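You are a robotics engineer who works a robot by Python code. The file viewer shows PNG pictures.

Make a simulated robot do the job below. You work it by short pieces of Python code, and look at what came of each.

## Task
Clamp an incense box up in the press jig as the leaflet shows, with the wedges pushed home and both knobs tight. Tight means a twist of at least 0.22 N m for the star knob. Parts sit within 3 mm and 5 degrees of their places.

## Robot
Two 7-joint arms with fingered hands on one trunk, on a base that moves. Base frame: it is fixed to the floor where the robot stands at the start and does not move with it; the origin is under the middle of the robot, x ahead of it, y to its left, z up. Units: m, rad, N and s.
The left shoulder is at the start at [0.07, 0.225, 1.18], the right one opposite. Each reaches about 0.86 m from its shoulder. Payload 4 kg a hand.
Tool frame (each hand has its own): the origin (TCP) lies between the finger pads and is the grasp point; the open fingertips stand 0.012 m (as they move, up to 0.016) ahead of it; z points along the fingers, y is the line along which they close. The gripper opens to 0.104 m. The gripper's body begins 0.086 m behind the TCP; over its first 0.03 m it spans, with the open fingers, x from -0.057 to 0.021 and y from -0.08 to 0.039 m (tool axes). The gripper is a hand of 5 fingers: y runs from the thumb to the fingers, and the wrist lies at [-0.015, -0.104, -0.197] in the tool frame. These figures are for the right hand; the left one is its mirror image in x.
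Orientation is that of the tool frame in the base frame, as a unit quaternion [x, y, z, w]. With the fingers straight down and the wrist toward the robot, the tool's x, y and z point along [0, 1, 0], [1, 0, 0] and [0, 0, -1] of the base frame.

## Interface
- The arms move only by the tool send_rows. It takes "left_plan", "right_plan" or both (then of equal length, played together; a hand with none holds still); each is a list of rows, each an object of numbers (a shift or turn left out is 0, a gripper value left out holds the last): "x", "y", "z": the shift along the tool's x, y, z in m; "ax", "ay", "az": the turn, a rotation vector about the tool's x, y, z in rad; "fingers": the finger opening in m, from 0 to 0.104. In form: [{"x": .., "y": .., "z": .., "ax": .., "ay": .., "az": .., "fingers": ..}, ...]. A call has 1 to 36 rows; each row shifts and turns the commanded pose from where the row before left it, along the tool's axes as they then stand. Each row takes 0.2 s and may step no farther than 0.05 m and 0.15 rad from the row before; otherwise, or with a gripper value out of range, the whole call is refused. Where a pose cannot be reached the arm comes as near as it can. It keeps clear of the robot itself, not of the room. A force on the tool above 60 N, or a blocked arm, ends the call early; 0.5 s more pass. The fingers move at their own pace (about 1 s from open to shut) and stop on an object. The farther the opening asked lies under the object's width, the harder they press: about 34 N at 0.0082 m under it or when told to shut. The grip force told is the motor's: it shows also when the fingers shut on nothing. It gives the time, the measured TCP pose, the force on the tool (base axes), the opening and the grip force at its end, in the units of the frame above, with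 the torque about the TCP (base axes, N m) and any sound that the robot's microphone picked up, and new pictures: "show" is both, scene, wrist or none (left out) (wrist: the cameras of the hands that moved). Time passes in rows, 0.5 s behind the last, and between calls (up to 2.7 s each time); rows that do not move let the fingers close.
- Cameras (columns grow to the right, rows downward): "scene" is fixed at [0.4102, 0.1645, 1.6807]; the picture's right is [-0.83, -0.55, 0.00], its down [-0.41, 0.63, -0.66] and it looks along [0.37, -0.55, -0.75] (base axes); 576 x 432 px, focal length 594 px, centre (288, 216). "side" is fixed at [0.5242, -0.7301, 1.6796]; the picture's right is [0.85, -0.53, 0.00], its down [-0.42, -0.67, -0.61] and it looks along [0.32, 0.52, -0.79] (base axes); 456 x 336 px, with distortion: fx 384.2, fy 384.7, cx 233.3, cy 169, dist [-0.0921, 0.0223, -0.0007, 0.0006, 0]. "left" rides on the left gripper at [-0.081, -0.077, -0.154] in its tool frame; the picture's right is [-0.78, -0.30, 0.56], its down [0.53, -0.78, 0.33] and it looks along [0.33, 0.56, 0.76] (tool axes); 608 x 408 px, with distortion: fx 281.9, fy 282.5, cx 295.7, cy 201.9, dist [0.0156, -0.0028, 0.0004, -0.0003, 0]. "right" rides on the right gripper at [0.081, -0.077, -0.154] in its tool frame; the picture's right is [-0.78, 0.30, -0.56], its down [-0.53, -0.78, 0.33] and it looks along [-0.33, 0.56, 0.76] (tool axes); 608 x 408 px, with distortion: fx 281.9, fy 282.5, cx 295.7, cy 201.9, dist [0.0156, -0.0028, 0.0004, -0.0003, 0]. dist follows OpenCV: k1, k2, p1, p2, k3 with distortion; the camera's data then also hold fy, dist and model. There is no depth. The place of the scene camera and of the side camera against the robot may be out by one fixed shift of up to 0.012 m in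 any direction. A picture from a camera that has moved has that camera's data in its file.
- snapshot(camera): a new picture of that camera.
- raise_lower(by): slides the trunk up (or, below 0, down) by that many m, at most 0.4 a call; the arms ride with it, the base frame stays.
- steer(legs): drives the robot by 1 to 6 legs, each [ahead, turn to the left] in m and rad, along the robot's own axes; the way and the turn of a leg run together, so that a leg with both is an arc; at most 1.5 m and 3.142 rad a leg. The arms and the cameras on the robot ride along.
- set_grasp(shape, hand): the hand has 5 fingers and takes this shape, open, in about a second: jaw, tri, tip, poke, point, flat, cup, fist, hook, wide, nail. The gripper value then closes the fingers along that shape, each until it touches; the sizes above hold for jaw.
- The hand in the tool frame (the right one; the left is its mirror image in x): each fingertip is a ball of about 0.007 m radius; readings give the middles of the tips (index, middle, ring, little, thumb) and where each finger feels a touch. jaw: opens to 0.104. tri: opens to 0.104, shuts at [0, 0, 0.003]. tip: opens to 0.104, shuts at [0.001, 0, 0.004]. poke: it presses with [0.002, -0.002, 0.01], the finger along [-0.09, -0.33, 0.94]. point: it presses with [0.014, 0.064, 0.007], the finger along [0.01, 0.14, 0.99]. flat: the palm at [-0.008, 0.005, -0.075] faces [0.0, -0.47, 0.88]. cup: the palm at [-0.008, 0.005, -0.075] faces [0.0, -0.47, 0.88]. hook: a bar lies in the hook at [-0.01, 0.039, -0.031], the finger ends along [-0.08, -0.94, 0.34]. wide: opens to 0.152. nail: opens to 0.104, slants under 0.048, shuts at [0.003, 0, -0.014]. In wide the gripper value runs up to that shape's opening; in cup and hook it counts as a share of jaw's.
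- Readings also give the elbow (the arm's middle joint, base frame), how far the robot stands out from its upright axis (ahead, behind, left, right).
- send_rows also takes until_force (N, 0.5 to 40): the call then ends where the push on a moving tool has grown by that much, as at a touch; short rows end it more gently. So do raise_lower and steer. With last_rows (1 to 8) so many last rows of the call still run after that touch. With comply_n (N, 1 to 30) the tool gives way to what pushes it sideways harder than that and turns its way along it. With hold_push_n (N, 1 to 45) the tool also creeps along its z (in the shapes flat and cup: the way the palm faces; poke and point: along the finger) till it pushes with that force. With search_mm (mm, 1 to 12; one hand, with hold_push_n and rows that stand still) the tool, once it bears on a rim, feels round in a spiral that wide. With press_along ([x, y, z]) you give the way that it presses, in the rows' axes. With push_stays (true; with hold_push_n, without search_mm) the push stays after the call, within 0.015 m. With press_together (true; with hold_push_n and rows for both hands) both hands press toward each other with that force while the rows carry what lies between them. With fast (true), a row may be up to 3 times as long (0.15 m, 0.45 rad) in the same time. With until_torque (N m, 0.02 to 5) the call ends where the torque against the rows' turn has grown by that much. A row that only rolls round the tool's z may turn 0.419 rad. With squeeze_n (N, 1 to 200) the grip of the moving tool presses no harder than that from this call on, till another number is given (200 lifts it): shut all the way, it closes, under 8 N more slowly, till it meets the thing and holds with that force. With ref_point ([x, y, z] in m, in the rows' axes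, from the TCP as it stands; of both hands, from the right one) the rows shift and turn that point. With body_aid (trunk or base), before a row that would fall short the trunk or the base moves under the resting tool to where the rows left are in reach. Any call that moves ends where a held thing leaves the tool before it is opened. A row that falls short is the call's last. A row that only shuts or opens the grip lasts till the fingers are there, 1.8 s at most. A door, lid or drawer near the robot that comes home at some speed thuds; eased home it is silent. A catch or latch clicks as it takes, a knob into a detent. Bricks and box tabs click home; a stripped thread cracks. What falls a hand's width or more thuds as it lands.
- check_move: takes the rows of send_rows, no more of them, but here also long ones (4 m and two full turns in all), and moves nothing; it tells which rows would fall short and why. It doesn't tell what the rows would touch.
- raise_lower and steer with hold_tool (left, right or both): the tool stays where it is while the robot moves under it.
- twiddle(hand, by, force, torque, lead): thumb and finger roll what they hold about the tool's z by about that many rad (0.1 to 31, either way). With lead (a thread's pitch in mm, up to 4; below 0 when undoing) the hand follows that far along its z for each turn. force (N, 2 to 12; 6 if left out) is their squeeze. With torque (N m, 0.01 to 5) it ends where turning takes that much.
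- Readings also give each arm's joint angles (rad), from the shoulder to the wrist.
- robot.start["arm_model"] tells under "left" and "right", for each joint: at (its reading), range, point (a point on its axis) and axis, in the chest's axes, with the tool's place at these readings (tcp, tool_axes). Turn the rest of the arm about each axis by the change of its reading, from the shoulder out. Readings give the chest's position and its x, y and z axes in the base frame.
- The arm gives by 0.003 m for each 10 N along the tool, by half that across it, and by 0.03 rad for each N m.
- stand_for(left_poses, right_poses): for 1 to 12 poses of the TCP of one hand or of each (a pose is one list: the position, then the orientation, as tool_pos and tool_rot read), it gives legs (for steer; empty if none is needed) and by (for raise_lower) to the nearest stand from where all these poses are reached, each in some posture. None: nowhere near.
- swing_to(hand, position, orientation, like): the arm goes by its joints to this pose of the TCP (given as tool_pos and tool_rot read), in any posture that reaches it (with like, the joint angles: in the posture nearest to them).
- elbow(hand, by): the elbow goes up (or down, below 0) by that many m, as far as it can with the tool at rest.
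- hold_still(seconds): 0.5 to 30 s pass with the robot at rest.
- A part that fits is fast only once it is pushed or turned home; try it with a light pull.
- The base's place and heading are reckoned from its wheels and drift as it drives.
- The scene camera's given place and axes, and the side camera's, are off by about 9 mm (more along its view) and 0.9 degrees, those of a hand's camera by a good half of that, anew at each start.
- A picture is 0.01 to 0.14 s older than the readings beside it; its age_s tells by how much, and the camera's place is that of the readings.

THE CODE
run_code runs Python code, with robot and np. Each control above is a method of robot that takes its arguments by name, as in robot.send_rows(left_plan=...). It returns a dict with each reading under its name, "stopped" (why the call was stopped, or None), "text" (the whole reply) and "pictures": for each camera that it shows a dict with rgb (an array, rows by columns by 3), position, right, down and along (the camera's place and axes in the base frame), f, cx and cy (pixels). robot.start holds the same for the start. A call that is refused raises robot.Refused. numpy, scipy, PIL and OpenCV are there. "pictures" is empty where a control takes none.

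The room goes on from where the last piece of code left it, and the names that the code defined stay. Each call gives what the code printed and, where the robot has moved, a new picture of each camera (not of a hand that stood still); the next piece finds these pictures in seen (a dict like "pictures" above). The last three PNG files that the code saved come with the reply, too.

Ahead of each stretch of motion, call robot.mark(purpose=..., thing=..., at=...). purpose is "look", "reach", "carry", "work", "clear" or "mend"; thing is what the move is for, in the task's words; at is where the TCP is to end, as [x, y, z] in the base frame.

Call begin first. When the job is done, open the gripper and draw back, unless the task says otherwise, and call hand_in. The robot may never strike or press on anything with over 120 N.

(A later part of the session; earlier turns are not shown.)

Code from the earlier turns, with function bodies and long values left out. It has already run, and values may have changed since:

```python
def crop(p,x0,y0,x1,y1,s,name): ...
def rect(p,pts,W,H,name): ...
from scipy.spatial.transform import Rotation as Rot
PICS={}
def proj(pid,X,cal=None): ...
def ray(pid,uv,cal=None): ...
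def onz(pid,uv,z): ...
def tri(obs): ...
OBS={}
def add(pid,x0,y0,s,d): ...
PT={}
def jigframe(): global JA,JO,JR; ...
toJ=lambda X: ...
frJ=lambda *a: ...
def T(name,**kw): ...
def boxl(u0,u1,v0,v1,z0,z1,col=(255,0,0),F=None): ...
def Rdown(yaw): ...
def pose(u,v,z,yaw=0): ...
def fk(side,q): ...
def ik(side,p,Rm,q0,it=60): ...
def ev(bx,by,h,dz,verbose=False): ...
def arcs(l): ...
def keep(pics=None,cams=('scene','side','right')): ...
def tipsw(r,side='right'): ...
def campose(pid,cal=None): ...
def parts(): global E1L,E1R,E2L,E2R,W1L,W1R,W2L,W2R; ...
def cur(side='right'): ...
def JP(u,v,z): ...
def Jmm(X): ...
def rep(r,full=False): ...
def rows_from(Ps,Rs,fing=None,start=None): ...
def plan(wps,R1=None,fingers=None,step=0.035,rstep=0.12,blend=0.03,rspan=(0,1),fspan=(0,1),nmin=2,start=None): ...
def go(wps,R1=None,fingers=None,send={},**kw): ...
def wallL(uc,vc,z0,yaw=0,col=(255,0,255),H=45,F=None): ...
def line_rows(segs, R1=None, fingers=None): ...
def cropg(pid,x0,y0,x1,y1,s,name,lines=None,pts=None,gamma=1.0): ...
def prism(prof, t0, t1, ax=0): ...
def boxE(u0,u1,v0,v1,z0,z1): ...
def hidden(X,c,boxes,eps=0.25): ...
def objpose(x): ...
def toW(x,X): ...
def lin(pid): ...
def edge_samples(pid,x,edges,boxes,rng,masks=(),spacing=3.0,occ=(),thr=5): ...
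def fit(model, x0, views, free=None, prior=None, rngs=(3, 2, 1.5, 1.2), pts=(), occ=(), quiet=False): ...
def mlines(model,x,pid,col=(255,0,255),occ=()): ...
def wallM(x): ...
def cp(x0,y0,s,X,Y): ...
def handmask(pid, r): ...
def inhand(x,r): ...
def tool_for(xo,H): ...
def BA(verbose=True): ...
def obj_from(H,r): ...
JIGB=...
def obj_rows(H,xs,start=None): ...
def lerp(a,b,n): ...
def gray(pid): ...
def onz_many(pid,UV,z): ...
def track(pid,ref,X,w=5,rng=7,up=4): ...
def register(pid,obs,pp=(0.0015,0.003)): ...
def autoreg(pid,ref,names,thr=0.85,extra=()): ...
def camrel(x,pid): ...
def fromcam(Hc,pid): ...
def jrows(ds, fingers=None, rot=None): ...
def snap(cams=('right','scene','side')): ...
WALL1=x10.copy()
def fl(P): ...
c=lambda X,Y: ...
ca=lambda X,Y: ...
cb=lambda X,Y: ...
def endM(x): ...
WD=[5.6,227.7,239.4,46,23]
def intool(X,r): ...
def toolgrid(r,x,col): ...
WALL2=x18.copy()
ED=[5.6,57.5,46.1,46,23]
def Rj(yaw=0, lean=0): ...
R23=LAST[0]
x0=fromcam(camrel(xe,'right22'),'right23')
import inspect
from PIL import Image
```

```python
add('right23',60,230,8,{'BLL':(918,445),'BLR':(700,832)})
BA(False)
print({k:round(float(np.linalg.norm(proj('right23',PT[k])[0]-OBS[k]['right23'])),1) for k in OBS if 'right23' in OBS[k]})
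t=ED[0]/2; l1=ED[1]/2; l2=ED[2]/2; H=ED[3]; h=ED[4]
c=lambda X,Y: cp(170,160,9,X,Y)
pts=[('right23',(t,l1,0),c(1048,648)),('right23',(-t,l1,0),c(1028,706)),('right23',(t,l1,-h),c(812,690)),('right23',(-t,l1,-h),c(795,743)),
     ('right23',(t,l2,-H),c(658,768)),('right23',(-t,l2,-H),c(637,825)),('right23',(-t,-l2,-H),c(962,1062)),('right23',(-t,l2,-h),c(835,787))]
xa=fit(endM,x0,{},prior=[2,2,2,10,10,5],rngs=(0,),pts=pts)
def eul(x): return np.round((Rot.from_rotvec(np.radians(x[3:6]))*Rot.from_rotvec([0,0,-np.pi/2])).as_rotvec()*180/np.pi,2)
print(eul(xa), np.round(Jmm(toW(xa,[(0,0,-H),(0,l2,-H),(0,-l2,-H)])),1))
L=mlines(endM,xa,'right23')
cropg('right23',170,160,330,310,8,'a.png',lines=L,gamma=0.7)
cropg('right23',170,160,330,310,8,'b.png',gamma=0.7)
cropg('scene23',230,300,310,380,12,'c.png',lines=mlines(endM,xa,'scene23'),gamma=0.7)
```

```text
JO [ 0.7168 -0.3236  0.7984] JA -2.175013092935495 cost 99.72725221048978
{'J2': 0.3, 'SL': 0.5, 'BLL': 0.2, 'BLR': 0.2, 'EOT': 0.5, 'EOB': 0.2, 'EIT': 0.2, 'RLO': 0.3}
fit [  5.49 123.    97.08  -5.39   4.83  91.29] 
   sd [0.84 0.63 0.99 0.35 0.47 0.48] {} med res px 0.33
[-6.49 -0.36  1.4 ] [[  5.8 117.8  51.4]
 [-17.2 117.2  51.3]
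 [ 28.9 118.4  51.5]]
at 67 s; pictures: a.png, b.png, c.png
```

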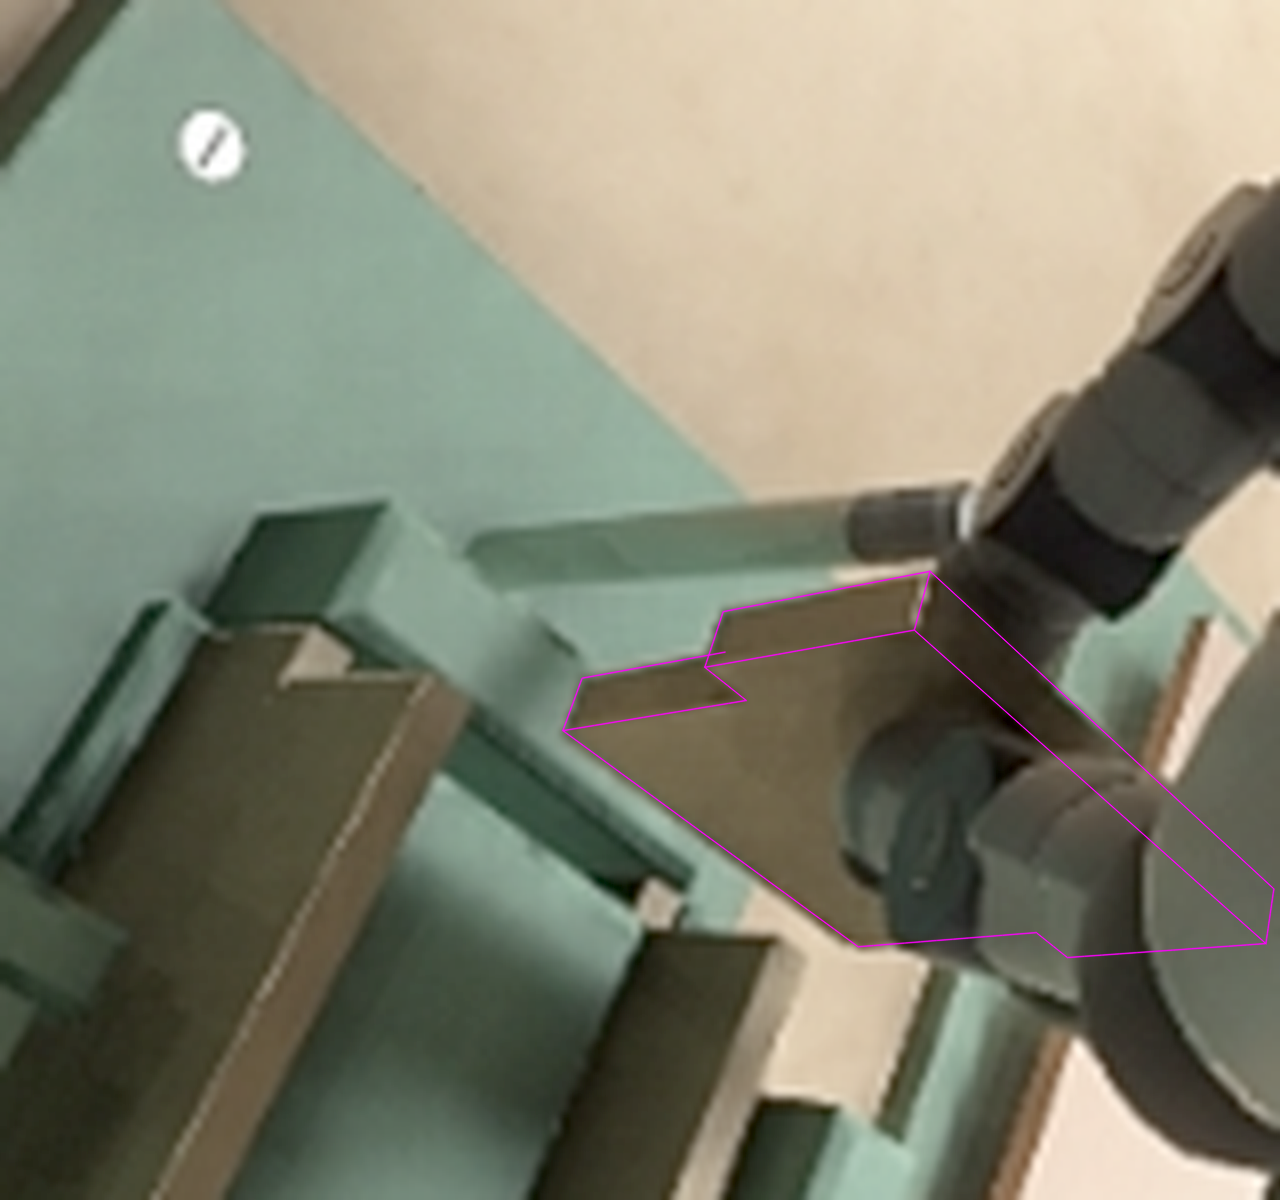

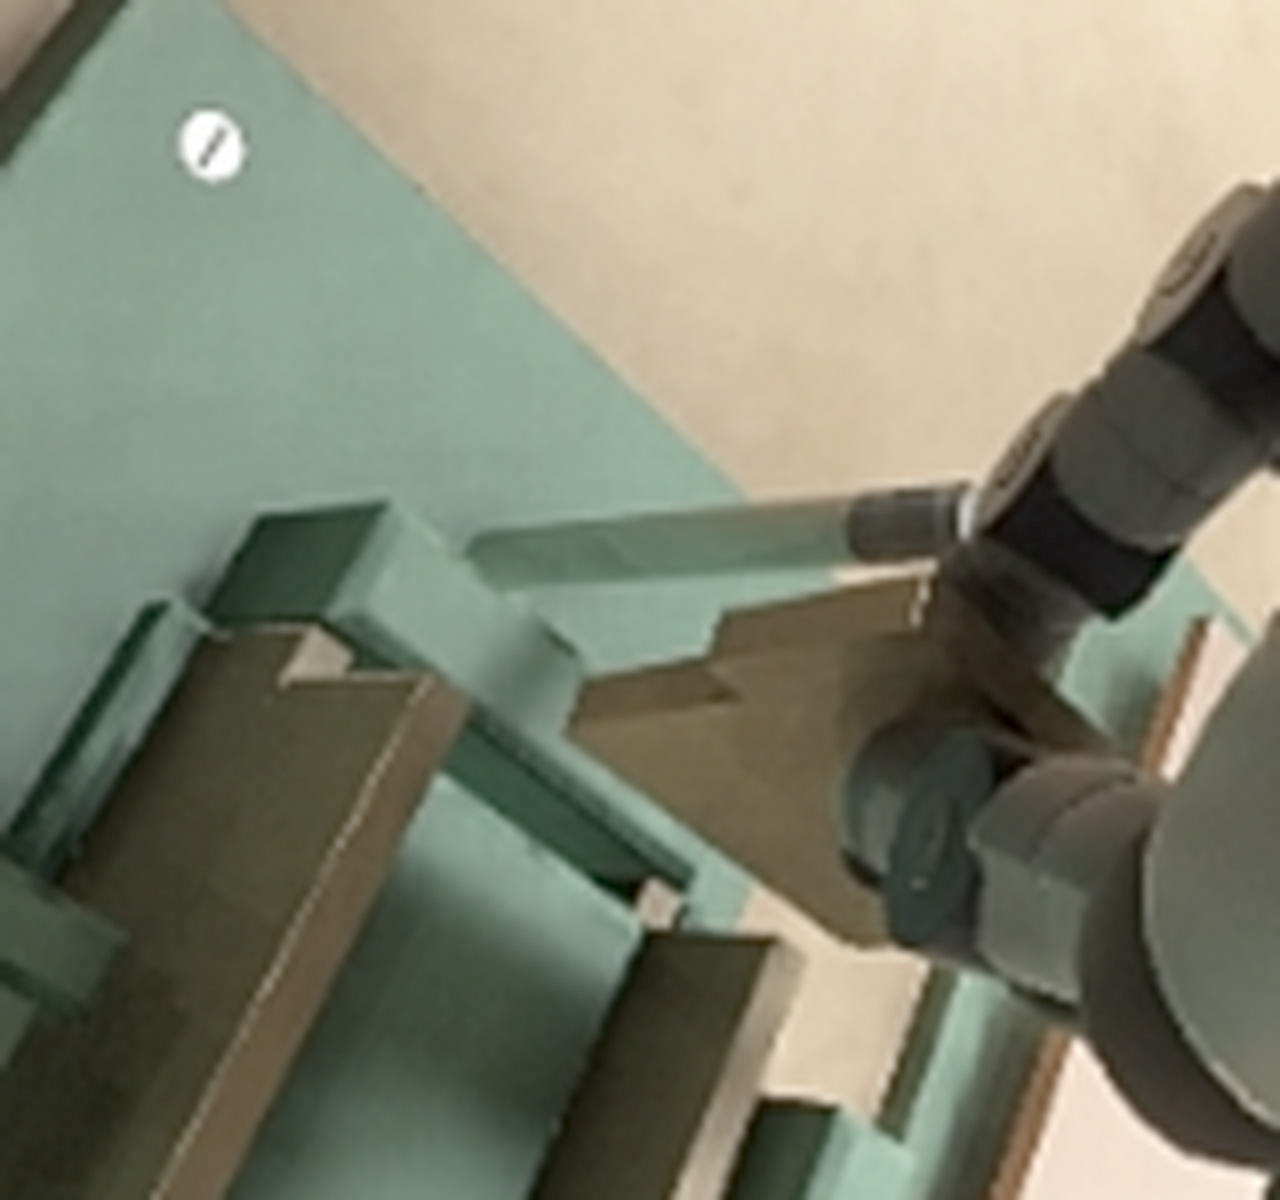

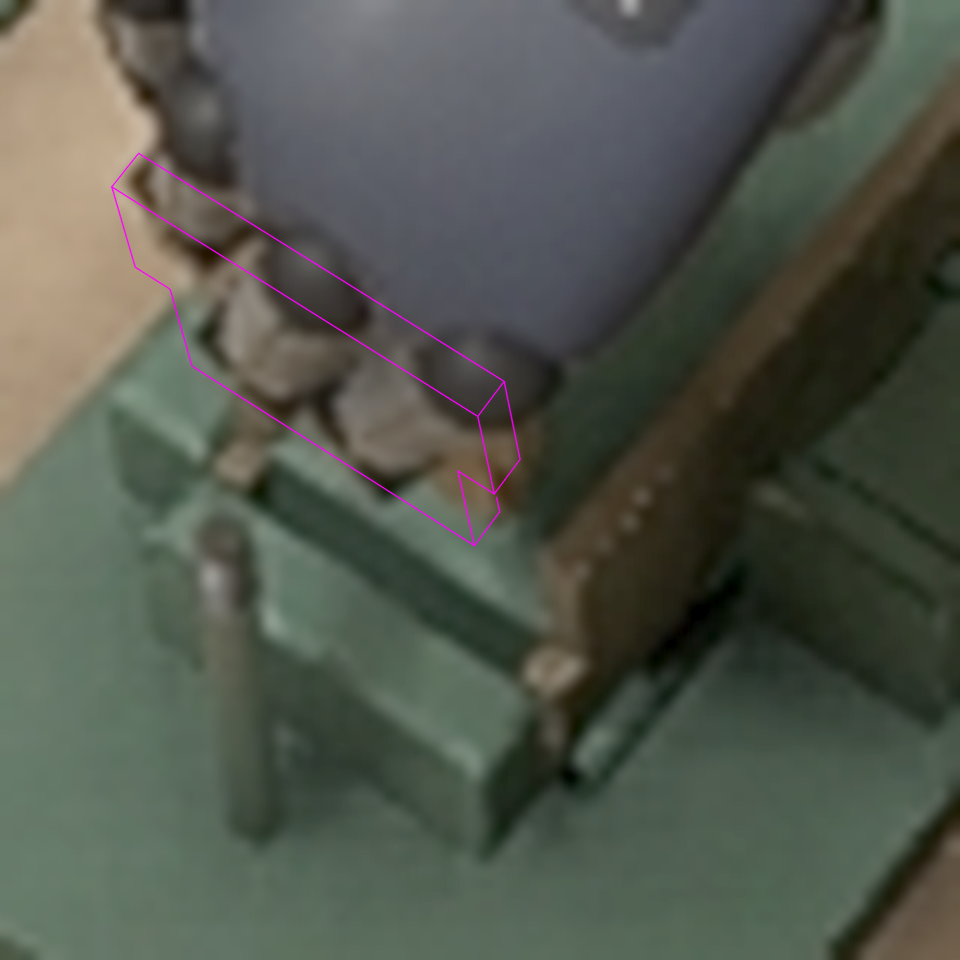

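```python
JL=mlines(wallM,WALL1,'scene23',(0,255,255))+mlines(wallM,WALL2,'scene23',(0,255,255))
cropg('scene23',250,320,290,360,24,'a.png',gamma=0.7)
cropg('scene23',230,300,310,380,12,'b.png',lines=JL,pts=[PT['SL'],PT['EOT'],PT['EOB'],PT['BLL'],PT['C1'],PT['C2']],gamma=0.7)
cropg('side23',180,155,230,205,18,'c.png',lines=mlines(endM,xa,'side23'),gamma=0.7)
print(WALL1,WALL2)
```

```text
[26.9405  0.8048 46.2435 -0.2109  1.0343 -0.1234] [-26.6219   0.2693  45.9087  -0.4795  -0.5181  -0.1607]
at 67 s; pictures: a.png, b.png, c.png
```

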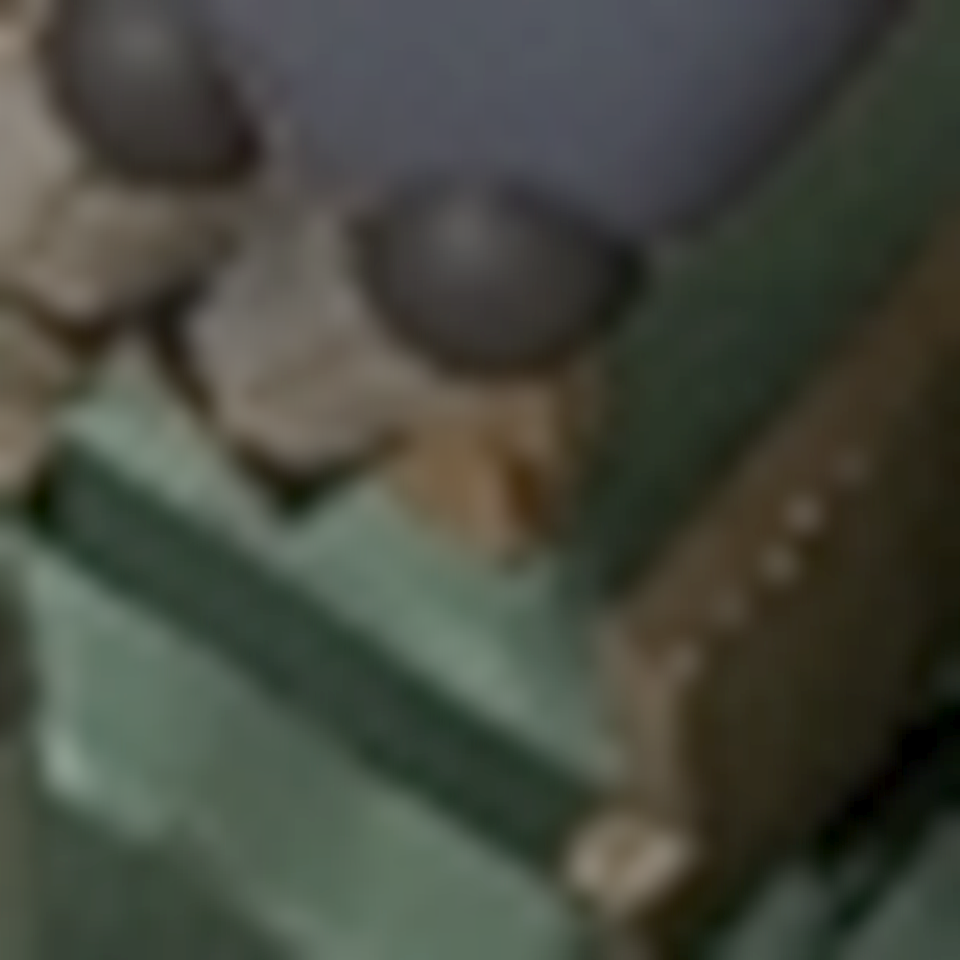

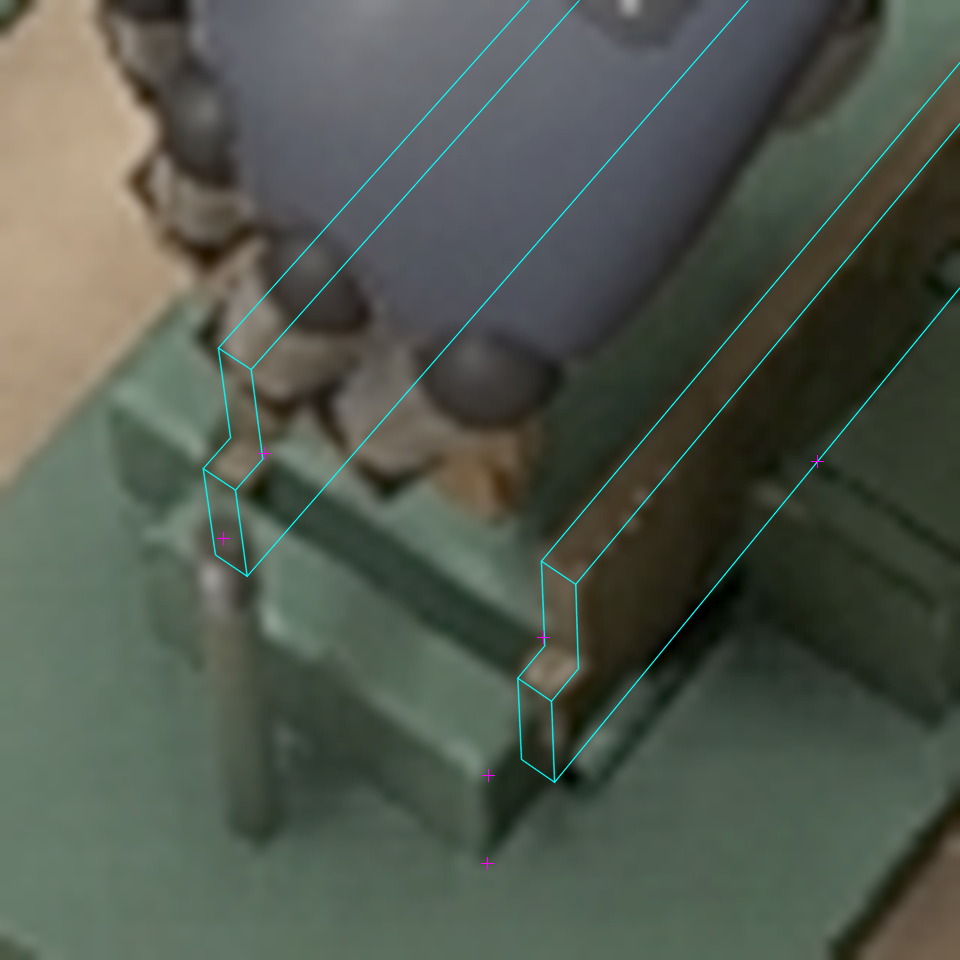

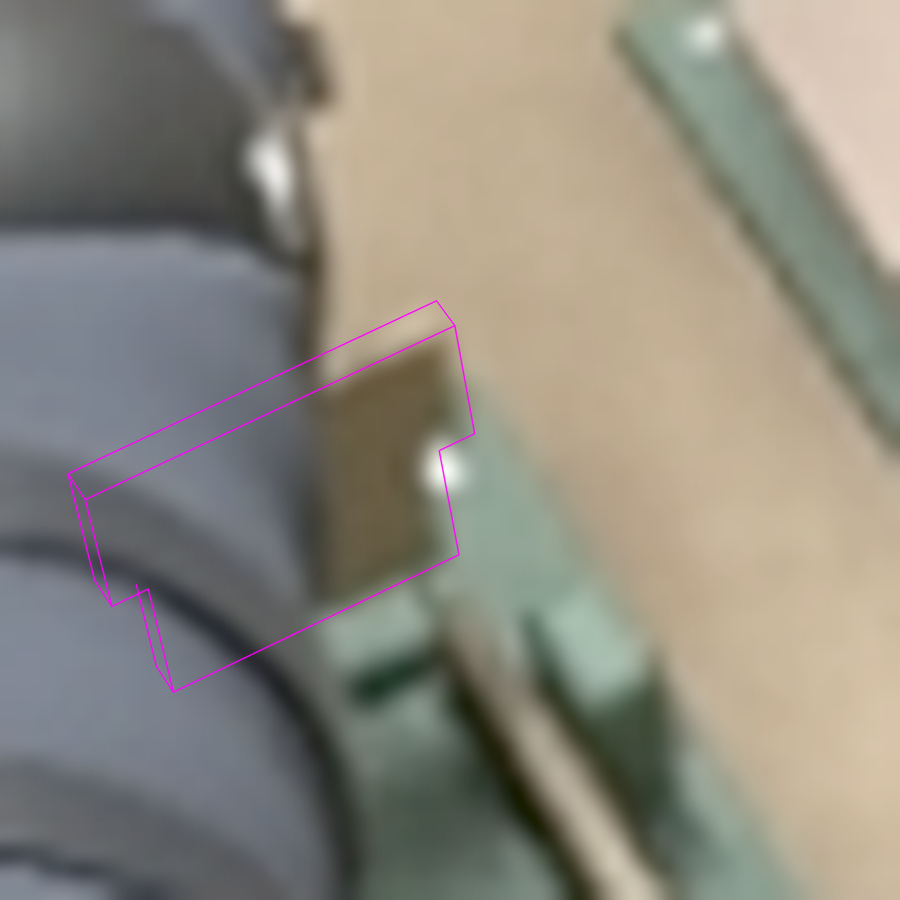

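```python
pts2=pts+[('scene23',(t,l2,-H),cp(250,320,24,500,575)),('side23',(-t,-l1,0),cp(180,155,18,442,340)),('side23',(-t,-l2,-H),cp(180,155,18,436,552))]*3
xa=fit(endM,x0,{},prior=[2,2,2,10,10,5],rngs=(0,),pts=pts2)
print(eul(xa), np.round(Jmm(toW(xa,[(0,0,-H),(0,l2,-H),(0,-l2,-H)])),1))
for p,X,uv in pts2[:11]: print(p,X,np.round(proj(p,toW(xa,X))[0]-uv,2))
cropg('right23',170,160,330,310,8,'a.png',lines=mlines(endM,xa,'right23')+mlines(wallM,WALL1,'right23',(0,255,255))+mlines(wallM,WALL2,'right23',(0,255,255)),gamma=0.7)
cropg('scene23',250,320,290,360,24,'b.png',lines=mlines(endM,xa,'scene23'),gamma=0.7)
cropg('side23',180,155,230,205,18,'c.png',lines=mlines(endM,xa,'side23'),gamma=0.7)
print(tipsw(R23))
print(R23['text'])
```

```text
fit [  2.98 121.14 100.11  -5.04   4.07  91.37] 
   sd [0.32 0.37 0.39 0.31 0.43 0.38] {} med res px 0.37
[-5.78 -0.62  1.46] [[  3.5 116.5  54.4]
 [-19.5 115.9  54.1]
 [ 26.6 117.1  54.6]]
right23 (2.8, 28.75, 0) [ 0.12 -0.52]
right23 (-2.8, 28.75, 0) [0.24 0.58]
right23 (2.8, 28.75, -23) [ 0.1 -0.3]
right23 (-2.8, 28.75, -23) [-0.42  0.93]
right23 (2.8, 23.05, -46) [-0.5  -0.76]
right23 (-2.8, 23.05, -46) [-0.68 -0.4 ]
right23 (-2.8, -23.05, -46) [0.96 0.67]
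right23 (-2.8, 23.05, -23) [0.45 0.25]
scene23 (2.8, 23.05, -46) [0.35 0.75]
side23 (-2.8, -28.75, 0) [ 0.06 -0.63]
side23 (-2.8, -23.05, -46) [0.62 0.2 ]
[[ 0.712  -0.1949  0.8889]
 [ 0.6991 -0.2041  0.9512]
 [ 0.7131 -0.2062  0.9626]
 [ 0.7225 -0.207   0.9703]
 [ 0.7109 -0.2109  0.8909]]
time: 66.7
left_tool_pos: [0.8707, 0.1481, 1.2479]
left_tool_rot: [0.621, 0.784, -0.001, -0.001]
left_contact_force: [-0.8, 0.2, 0.2]
left_wrist_torque: [0.01, -0.04, 0.01]
left_opening: 0.1038
left_gripper_force: 0.0
left_shape: jaw
left_fingertips: [[-0.0056, 0.0582, 0.0027], [0.0118, 0.0592, 0.0046], [0.028, 0.0596, 0.0004], [0.043, 0.057, -0.0192], [-0.0004, -0.0591, 0.0022]]
left_joint angles: [1.356, 0.248, -0.78, 1.693, 0.71, -2.005, 0.894]
left_elbow: [0.6367, 0.3287, 1.2392]
right_tool_pos: [0.711, -0.2026, 0.8927]
right_tool_rot: [0.013, 0.986, -0.009, 0.168]
right_contact_force: [0.5, -0.7, -1.2]
right_wrist_torque: [0.03, 0.02, 0.05]
right_opening: 0.0044
right_gripper_force: 6.0
right_shape: tip
right_fingertips: [[0.0005, 0.0078, 0.0037], [-0.0082, -0.0026, -0.0591], [-0.0252, -0.0045, -0.0652], [-0.0367, -0.0051, -0.0693], [0.0005, -0.0083, 0.0018]]
right_touch: [[0.0001, 0.0015, 0.0026], -, -, -, [0.0008, -0.0029, 0.0026]]
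right_joint angles: [-0.098, 1.347, -0.646, 2.288, 0.84, -0.506, -0.49]
right_elbow: [0.526, -0.5538, 1.2118]
right joints allow a turn about the tool's z of: [1.745, -4.014]
trunk travel left (down, up): [-0.789, 0.151]
robot x, y, heading: [0.3259, -0.0458, 0.239]
stands out: [0.652, 0.27, 0.365, 0.619]
chest position: [0.3253, -0.045, 1.2935]
chest axes: [[0.9733, 0.2297, -0.0001], [-0.2297, 0.9733, 0.0001], [0.0002, -0.0001, 1.0]]
at 67 s; pictures: a.png, b.png, c.png
```

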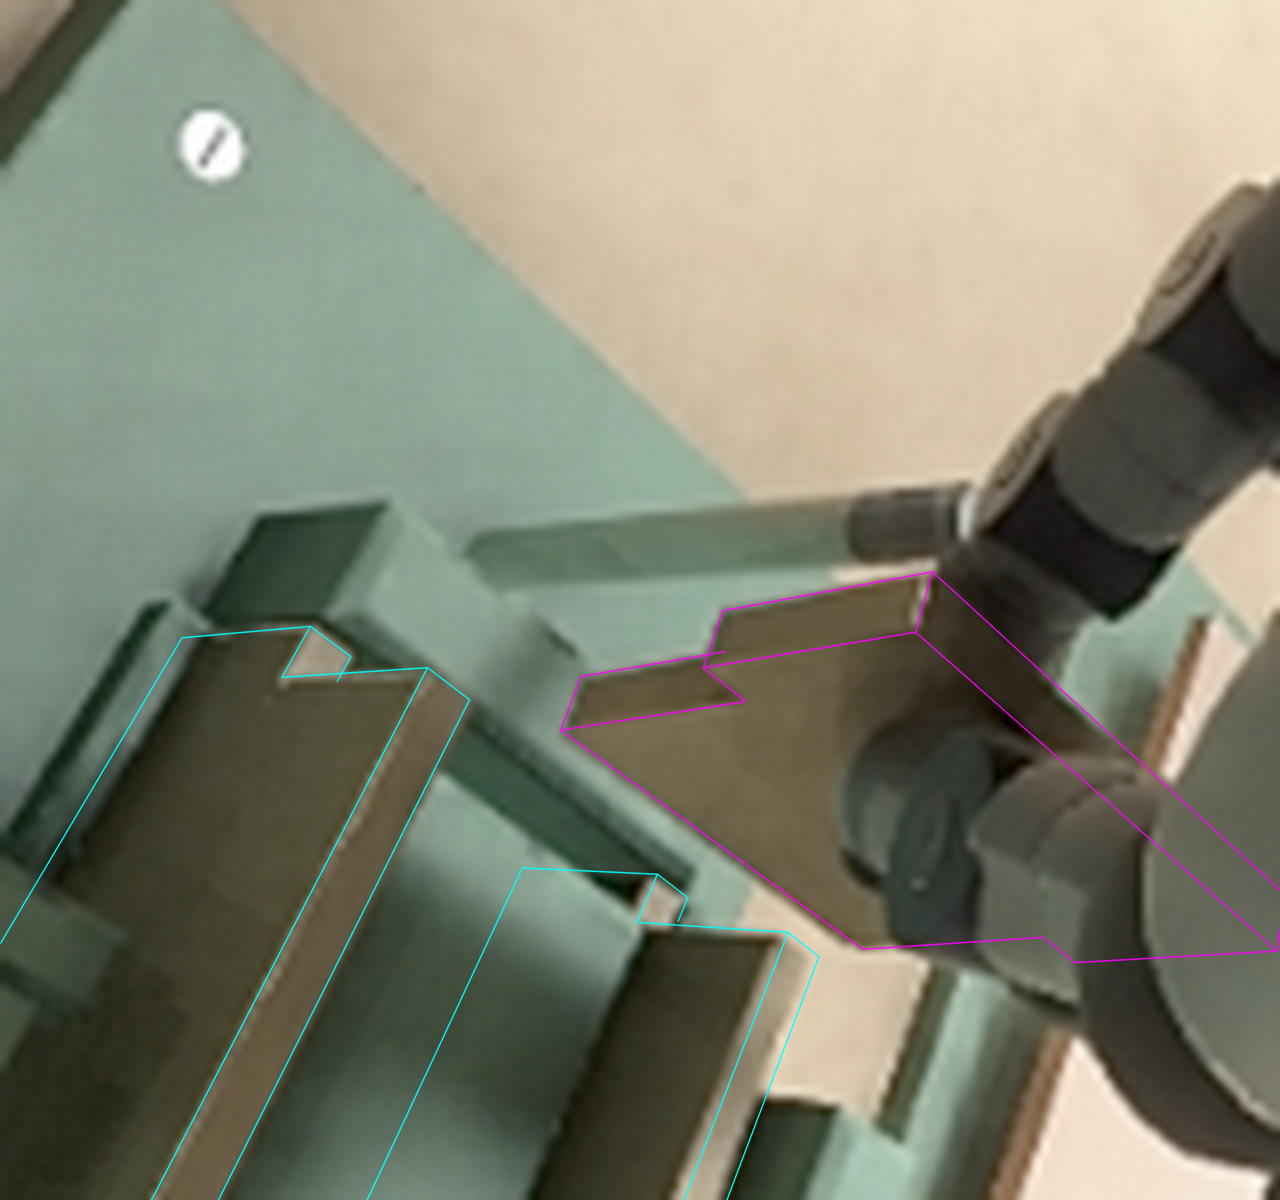

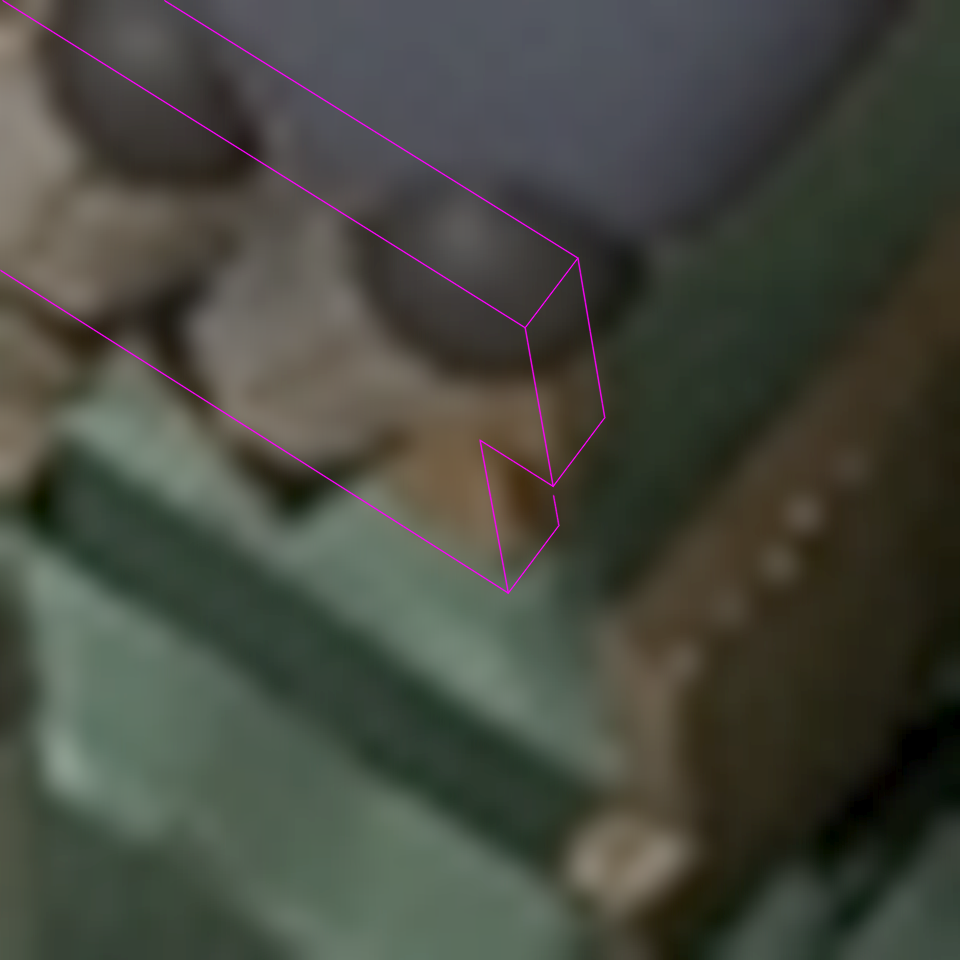

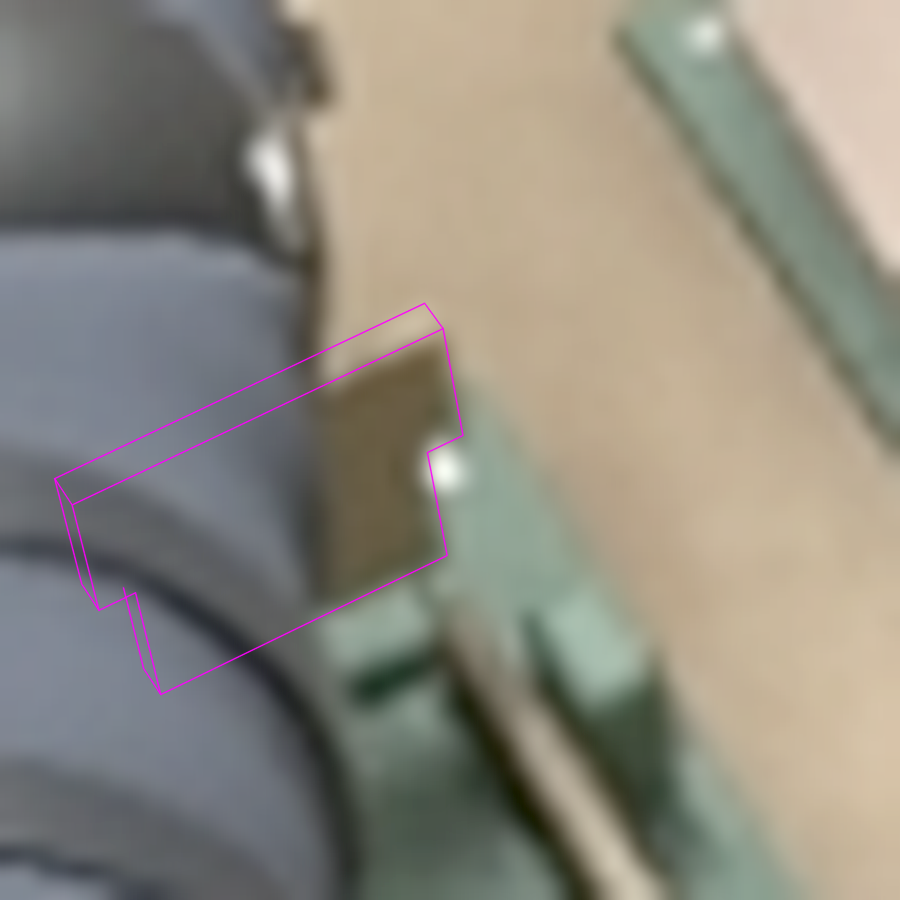

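```python
xa=np.array(xa); xa[0]-=0.3
He=inhand(xa,R23)
xt=np.array([0.0,118.0,77.5,0,0,90.])
P,Rt=tool_for(xt,He); print(Jmm(P), np.degrees((Rt*Rj(90,22).inv()).as_rotvec()@JR))
def lerpx(a,b,s):
    Ra=Rot.from_rotvec(np.radians(a[3:6])); Rb=Rot.from_rotvec(np.radians(b[3:6]))
    return np.r_[a[:3]+(b[:3]-a[:3])*s,np.degrees((Ra*Rot.from_rotvec((Ra.inv()*Rb).as_rotvec()*s)).as_rotvec())]
xs=[]
for s_,z in [(0.35,98),(0.75,93),(1,87),(1,81),(1,77.5)]:
    q=lerpx(xa,xt,s_); q[2]=z; xs.append(q)
rows=obj_rows(He,xs)
print(robot.check_move(right_plan=rows)['text'][:300])
robot.mark(purpose='carry',thing='first end wall',at=[float(v) for v in tool_for(np.array([0,117.6,45.8,0,0,90.]),He)[0]])
R24=rep(robot.send_rows(right_plan=rows,until_force=4))
```

```text
[-13.1557 118.4776  71.7913] [ 5.0355  3.2462 -0.8036]
every row is in reach
right fingertips at the last pose, as now bent (base frame): [[0.709, -0.197, 0.868], [0.697, -0.21, 0.929], [0.711, -0.214, 0.94], [0.721, -0.216, 0.949], [0.709, -0.213, 0.868]]
t 68.2 stopped: None | TCP(J) [-13.  117.   72.1] rot(J)deg [-11.   -18.04  87.8 ] F(J) [-0.5  0.2 -0.2] T [0.04  0.012 0.03 ] open 0.0044 gripF 5.9
    right_fingertips: [[0.0005, 0.0078, 0.0037], [-0.0082, -0.0026, -0.0591], [-0.0252, -0.0045, -0.0652], [-0.0367, -0.0051, -0.0693], [0.0005, -0.0083, 0.0018]]
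    right_touch: [[0.0017, 0.002, 0.0033], -, -, -, [0.0008, -0.0035, 0.0031]]
    right_joint angles: [-0.127, 1.353, -0.705, 2.197, 0.923, -0.305, -0.581]
    right_elbow: [0.5225, -0.5596, 1.2081]
    right joints allow a turn about the tool's z of: [1.571, -4.014]
    trunk travel left (down, up): [-0.789, 0.151]
at 68 s; pictures: scene, right, side
```

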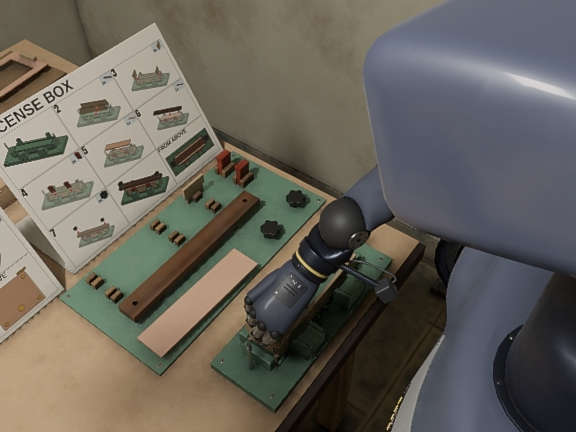

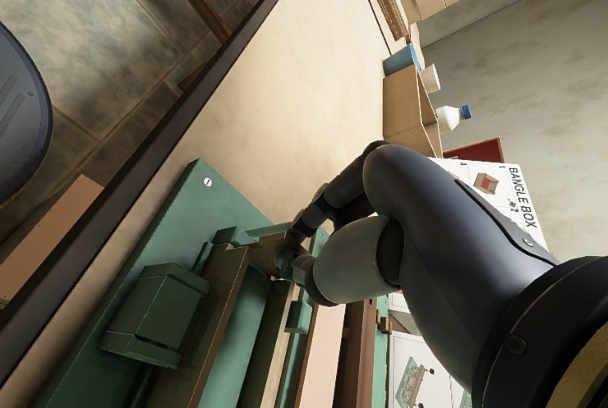

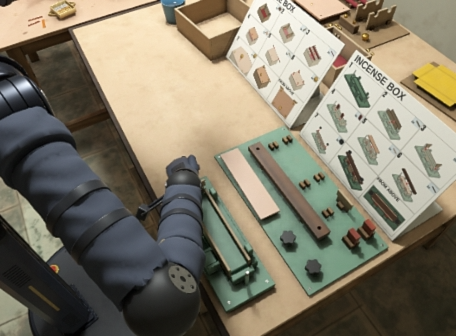

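```python
n=keep()
autoreg('right24','right23',['J2','BLL','BLR','EOT','EOB','RLO','EIT'],thr=0.8)
xp=obj_from(He,R24); print(xp,eul(xp))
cropg('right24',190,170,330,310,9,'a.png',lines=mlines(endM,xp,'right24'),pts=[PT[k] for k in ['J2','BLL','BLR','EOT','EOB','RLO','EIT','SL']],gamma=0.7)
cropg('right24',190,170,330,310,9,'b.png',gamma=0.7)
cropg('scene24',240,315,300,375,16,'c.png',lines=mlines(endM,xp,'scene24'),gamma=0.7)
```

```text
kept ['scene24', 'side24', 'right24']
[('J2', 0.96), ('BLL', 0.95), ('BLR', 0.95), ('EOT', 0.99), ('EOB', 0.99), ('RLO', 0.91), ('EIT', 0.98)]
reg right24 shift(J,mm) [-0.3  0.1  0.6] rot mrad [ 0.6  0.3 -0.5] res [0.1 0.2 0.1 0.3 0.1 0.4 0.4]
[  0.2022 116.6553  77.7361  -0.1705   0.4287  90.4068] [-0.38  0.16  0.41]
at 68 s; pictures: a.png, b.png, c.png
```

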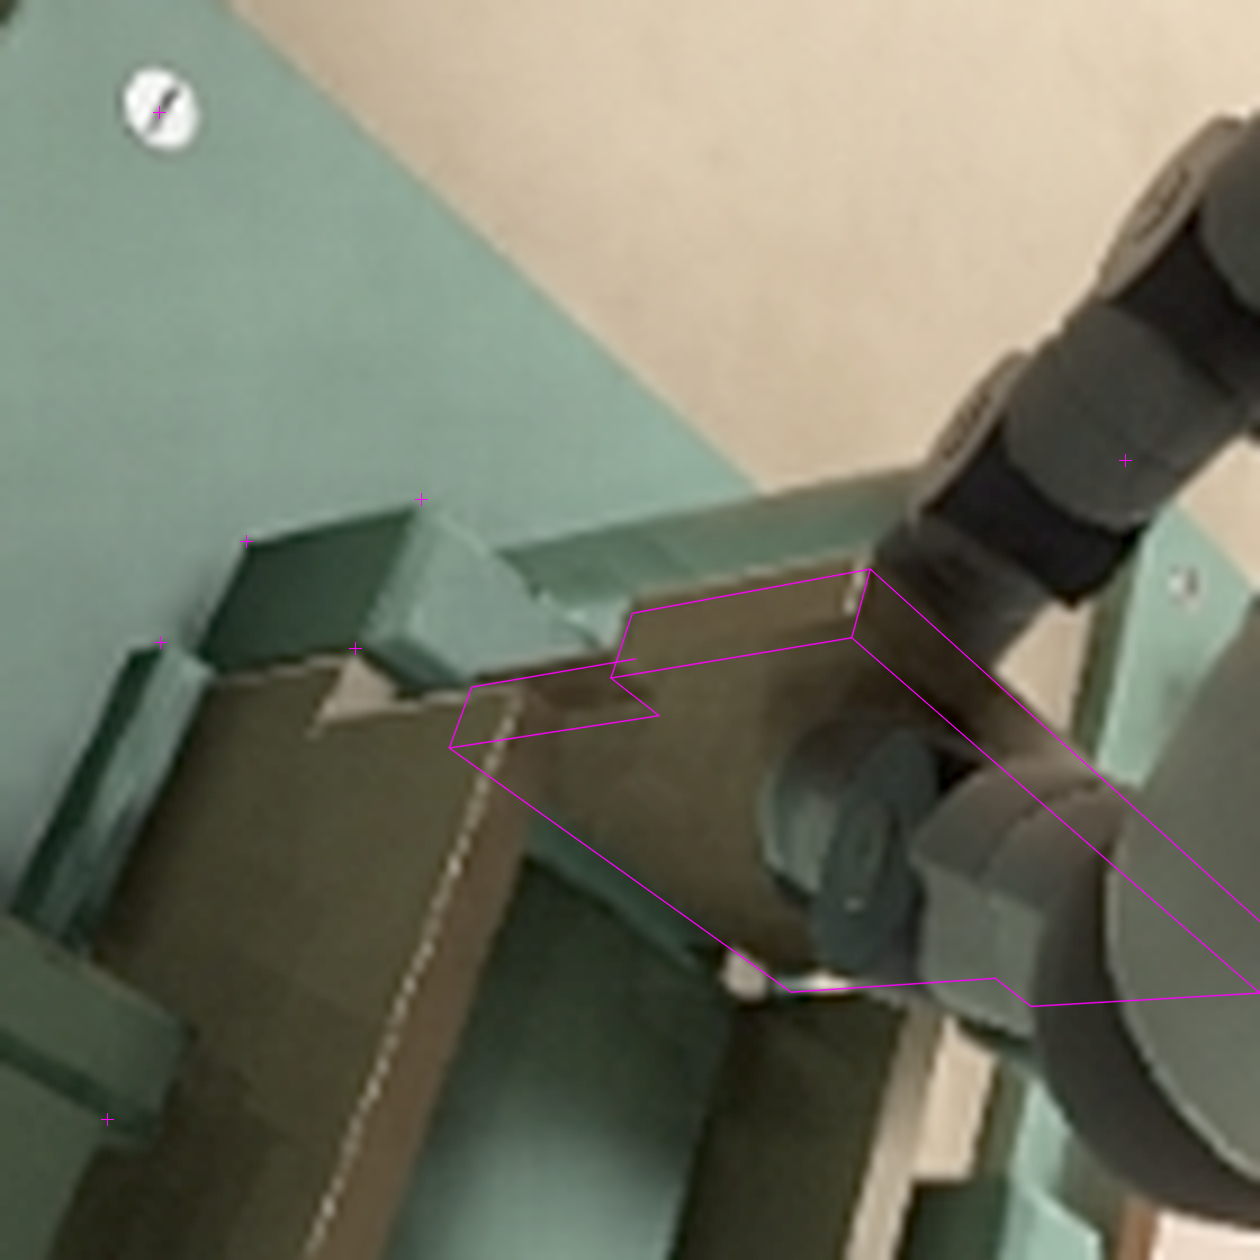

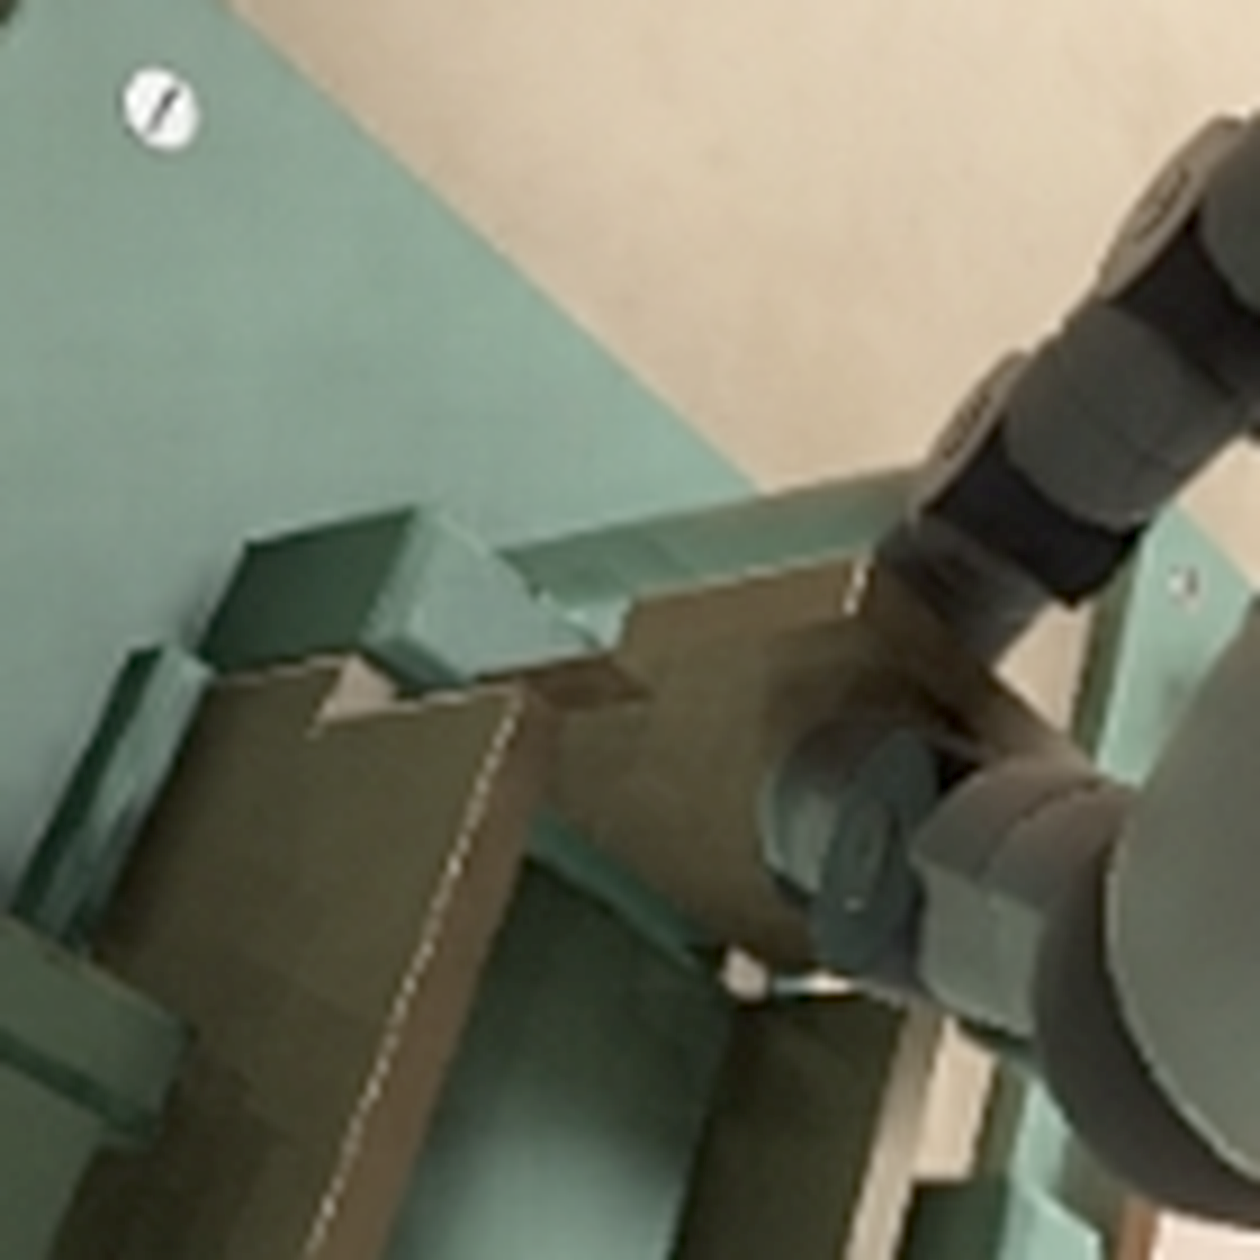

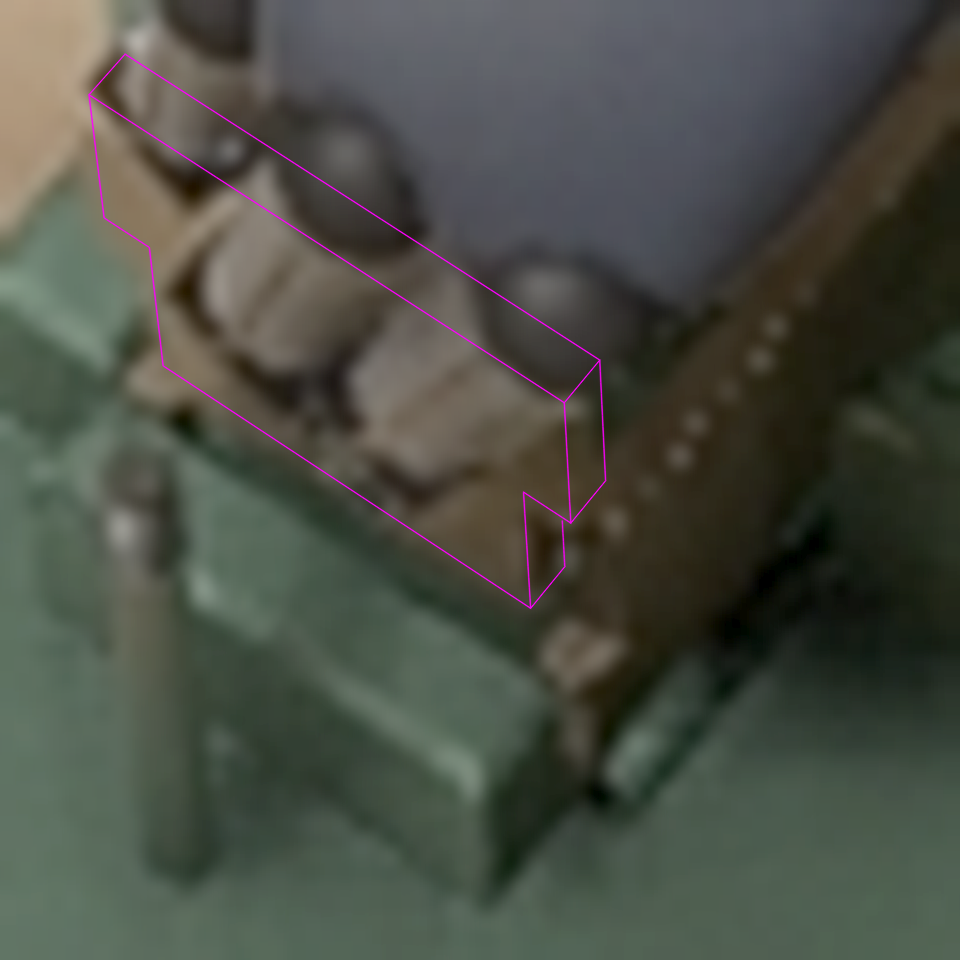

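```python
cm=lambda L: [cp(190,170,9,a,b).tolist() for a,b in L]
HANDE=[cm([(745,800),(790,720),(880,700),(960,720),(1090,740),(1110,560),(1400,400),(1400,1300),(1020,1100),(900,1020),(800,950),(790,900)]),cm([(875,500),(1000,300),(1260,100),(1260,600),(1000,700),(880,590)])]
def wbox(x,D): 
    return [(x[0]-2.8,x[0]+2.8,x[1]-113.9,x[1]+113.9,0,x[2]),(x[0]-2.8,x[0]+2.8,x[1]-119.7,x[1]+119.7,0,x[2]-23)]
OCW=wbox(WALL2,WD)+wbox(WALL1,WD)
c=lambda X,Y: cp(190,170,9,X,Y)
pts=[('right24',(t,l1,0),c(866,556)),('right24',(-t,l1,0),c(848,622)),('right24',(t,l1,-h),c(632,603)),('right24',(-t,l2,-h),c(650,697)),('right24',(-t,-l2,-H),c(775,972))]
xb=fit(endM,xp,{},prior=[.7,.7,.7,2,2,2],rngs=(0,),pts=pts); print(eul(xb))
xb=fit(endM,xb,{'right24':HANDE},prior=[.7,.7,.7,2,2,2],rngs=(1.5,1.2),occ=OCW); print(eul(xb), np.round(Jmm(toW(xb,[(0,0,-H),(0,l2,-H),(0,-l2,-H)])),1))
print(JIGB)
w2=fit(wallM,WALL2,{'right24':HANDE+[cm([(520,540),(1260,400),(1260,1000),(780,1000),(540,820)])]},prior=[.7,.7,.3,.2,1,.3],rngs=(1.5,1.2),occ=JIGB)
w1=fit(wallM,WALL1,{'right24':HANDE+[cm([(520,540),(1260,400),(1260,1000),(780,970),(540,790)])]},prior=[.7,.7,.3,.2,1,.3],rngs=(1.5,1.2),occ=list(JIGB)+wbox(WALL2,WD))
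cropg('right24',190,170,330,310,9,'a.png',lines=mlines(endM,xb,'right24',occ=OCW)+mlines(wallM,w2,'right24',(0,255,255))+mlines(wallM,w1,'right24',(0,255,255),occ=JIGB),gamma=0.7)
```

```text
fit [ -0.42 117.37  77.2    1.01   0.88  90.51] 
   sd [0.44 0.42 0.46 0.49 0.58 0.58] {} med res px 0.24
[0.08 1.2  0.51]
fit [  0.13 117.44  77.4    0.09   0.72  89.57] 
   sd [0.55 0.45 0.55 0.38 0.8  0.82] {'right24': 33} med res px 0.12
[-0.4   0.52 -0.43] [[ -0.3 117.1  31.4]
 [-23.3 117.3  31.6]
 [ 22.8 116.9  31.2]]
[(-23.3, 23.3, -114, 114, -1, 27), (29.6, 45, -119, 119, -1, 24), (-29, 29, 120, 134, -1, 24), (-29, 29, -134, -120, -1, 24), (32, 45, 81, 99, 0, 56), (32, 45, -99, -81, 0, 56), (-66, -34, 38, 82, 0, 34), (-66, -34, -82, -38, 0, 34)]
fit [-32.34  -3.06  52.46  -0.37  -2.17  -0.42] 
   sd [0.83 0.64 1.04 0.23 0.27 0.18] {'right24': 140} med res px 0.1
fit [25.28 -0.   46.13 -0.16  0.04 -0.35] 
   sd [0.45 0.44 0.34 0.2  1.16 0.26] {'right24': 79} med res px 0.11
at 68 s; pictures: a.png
```

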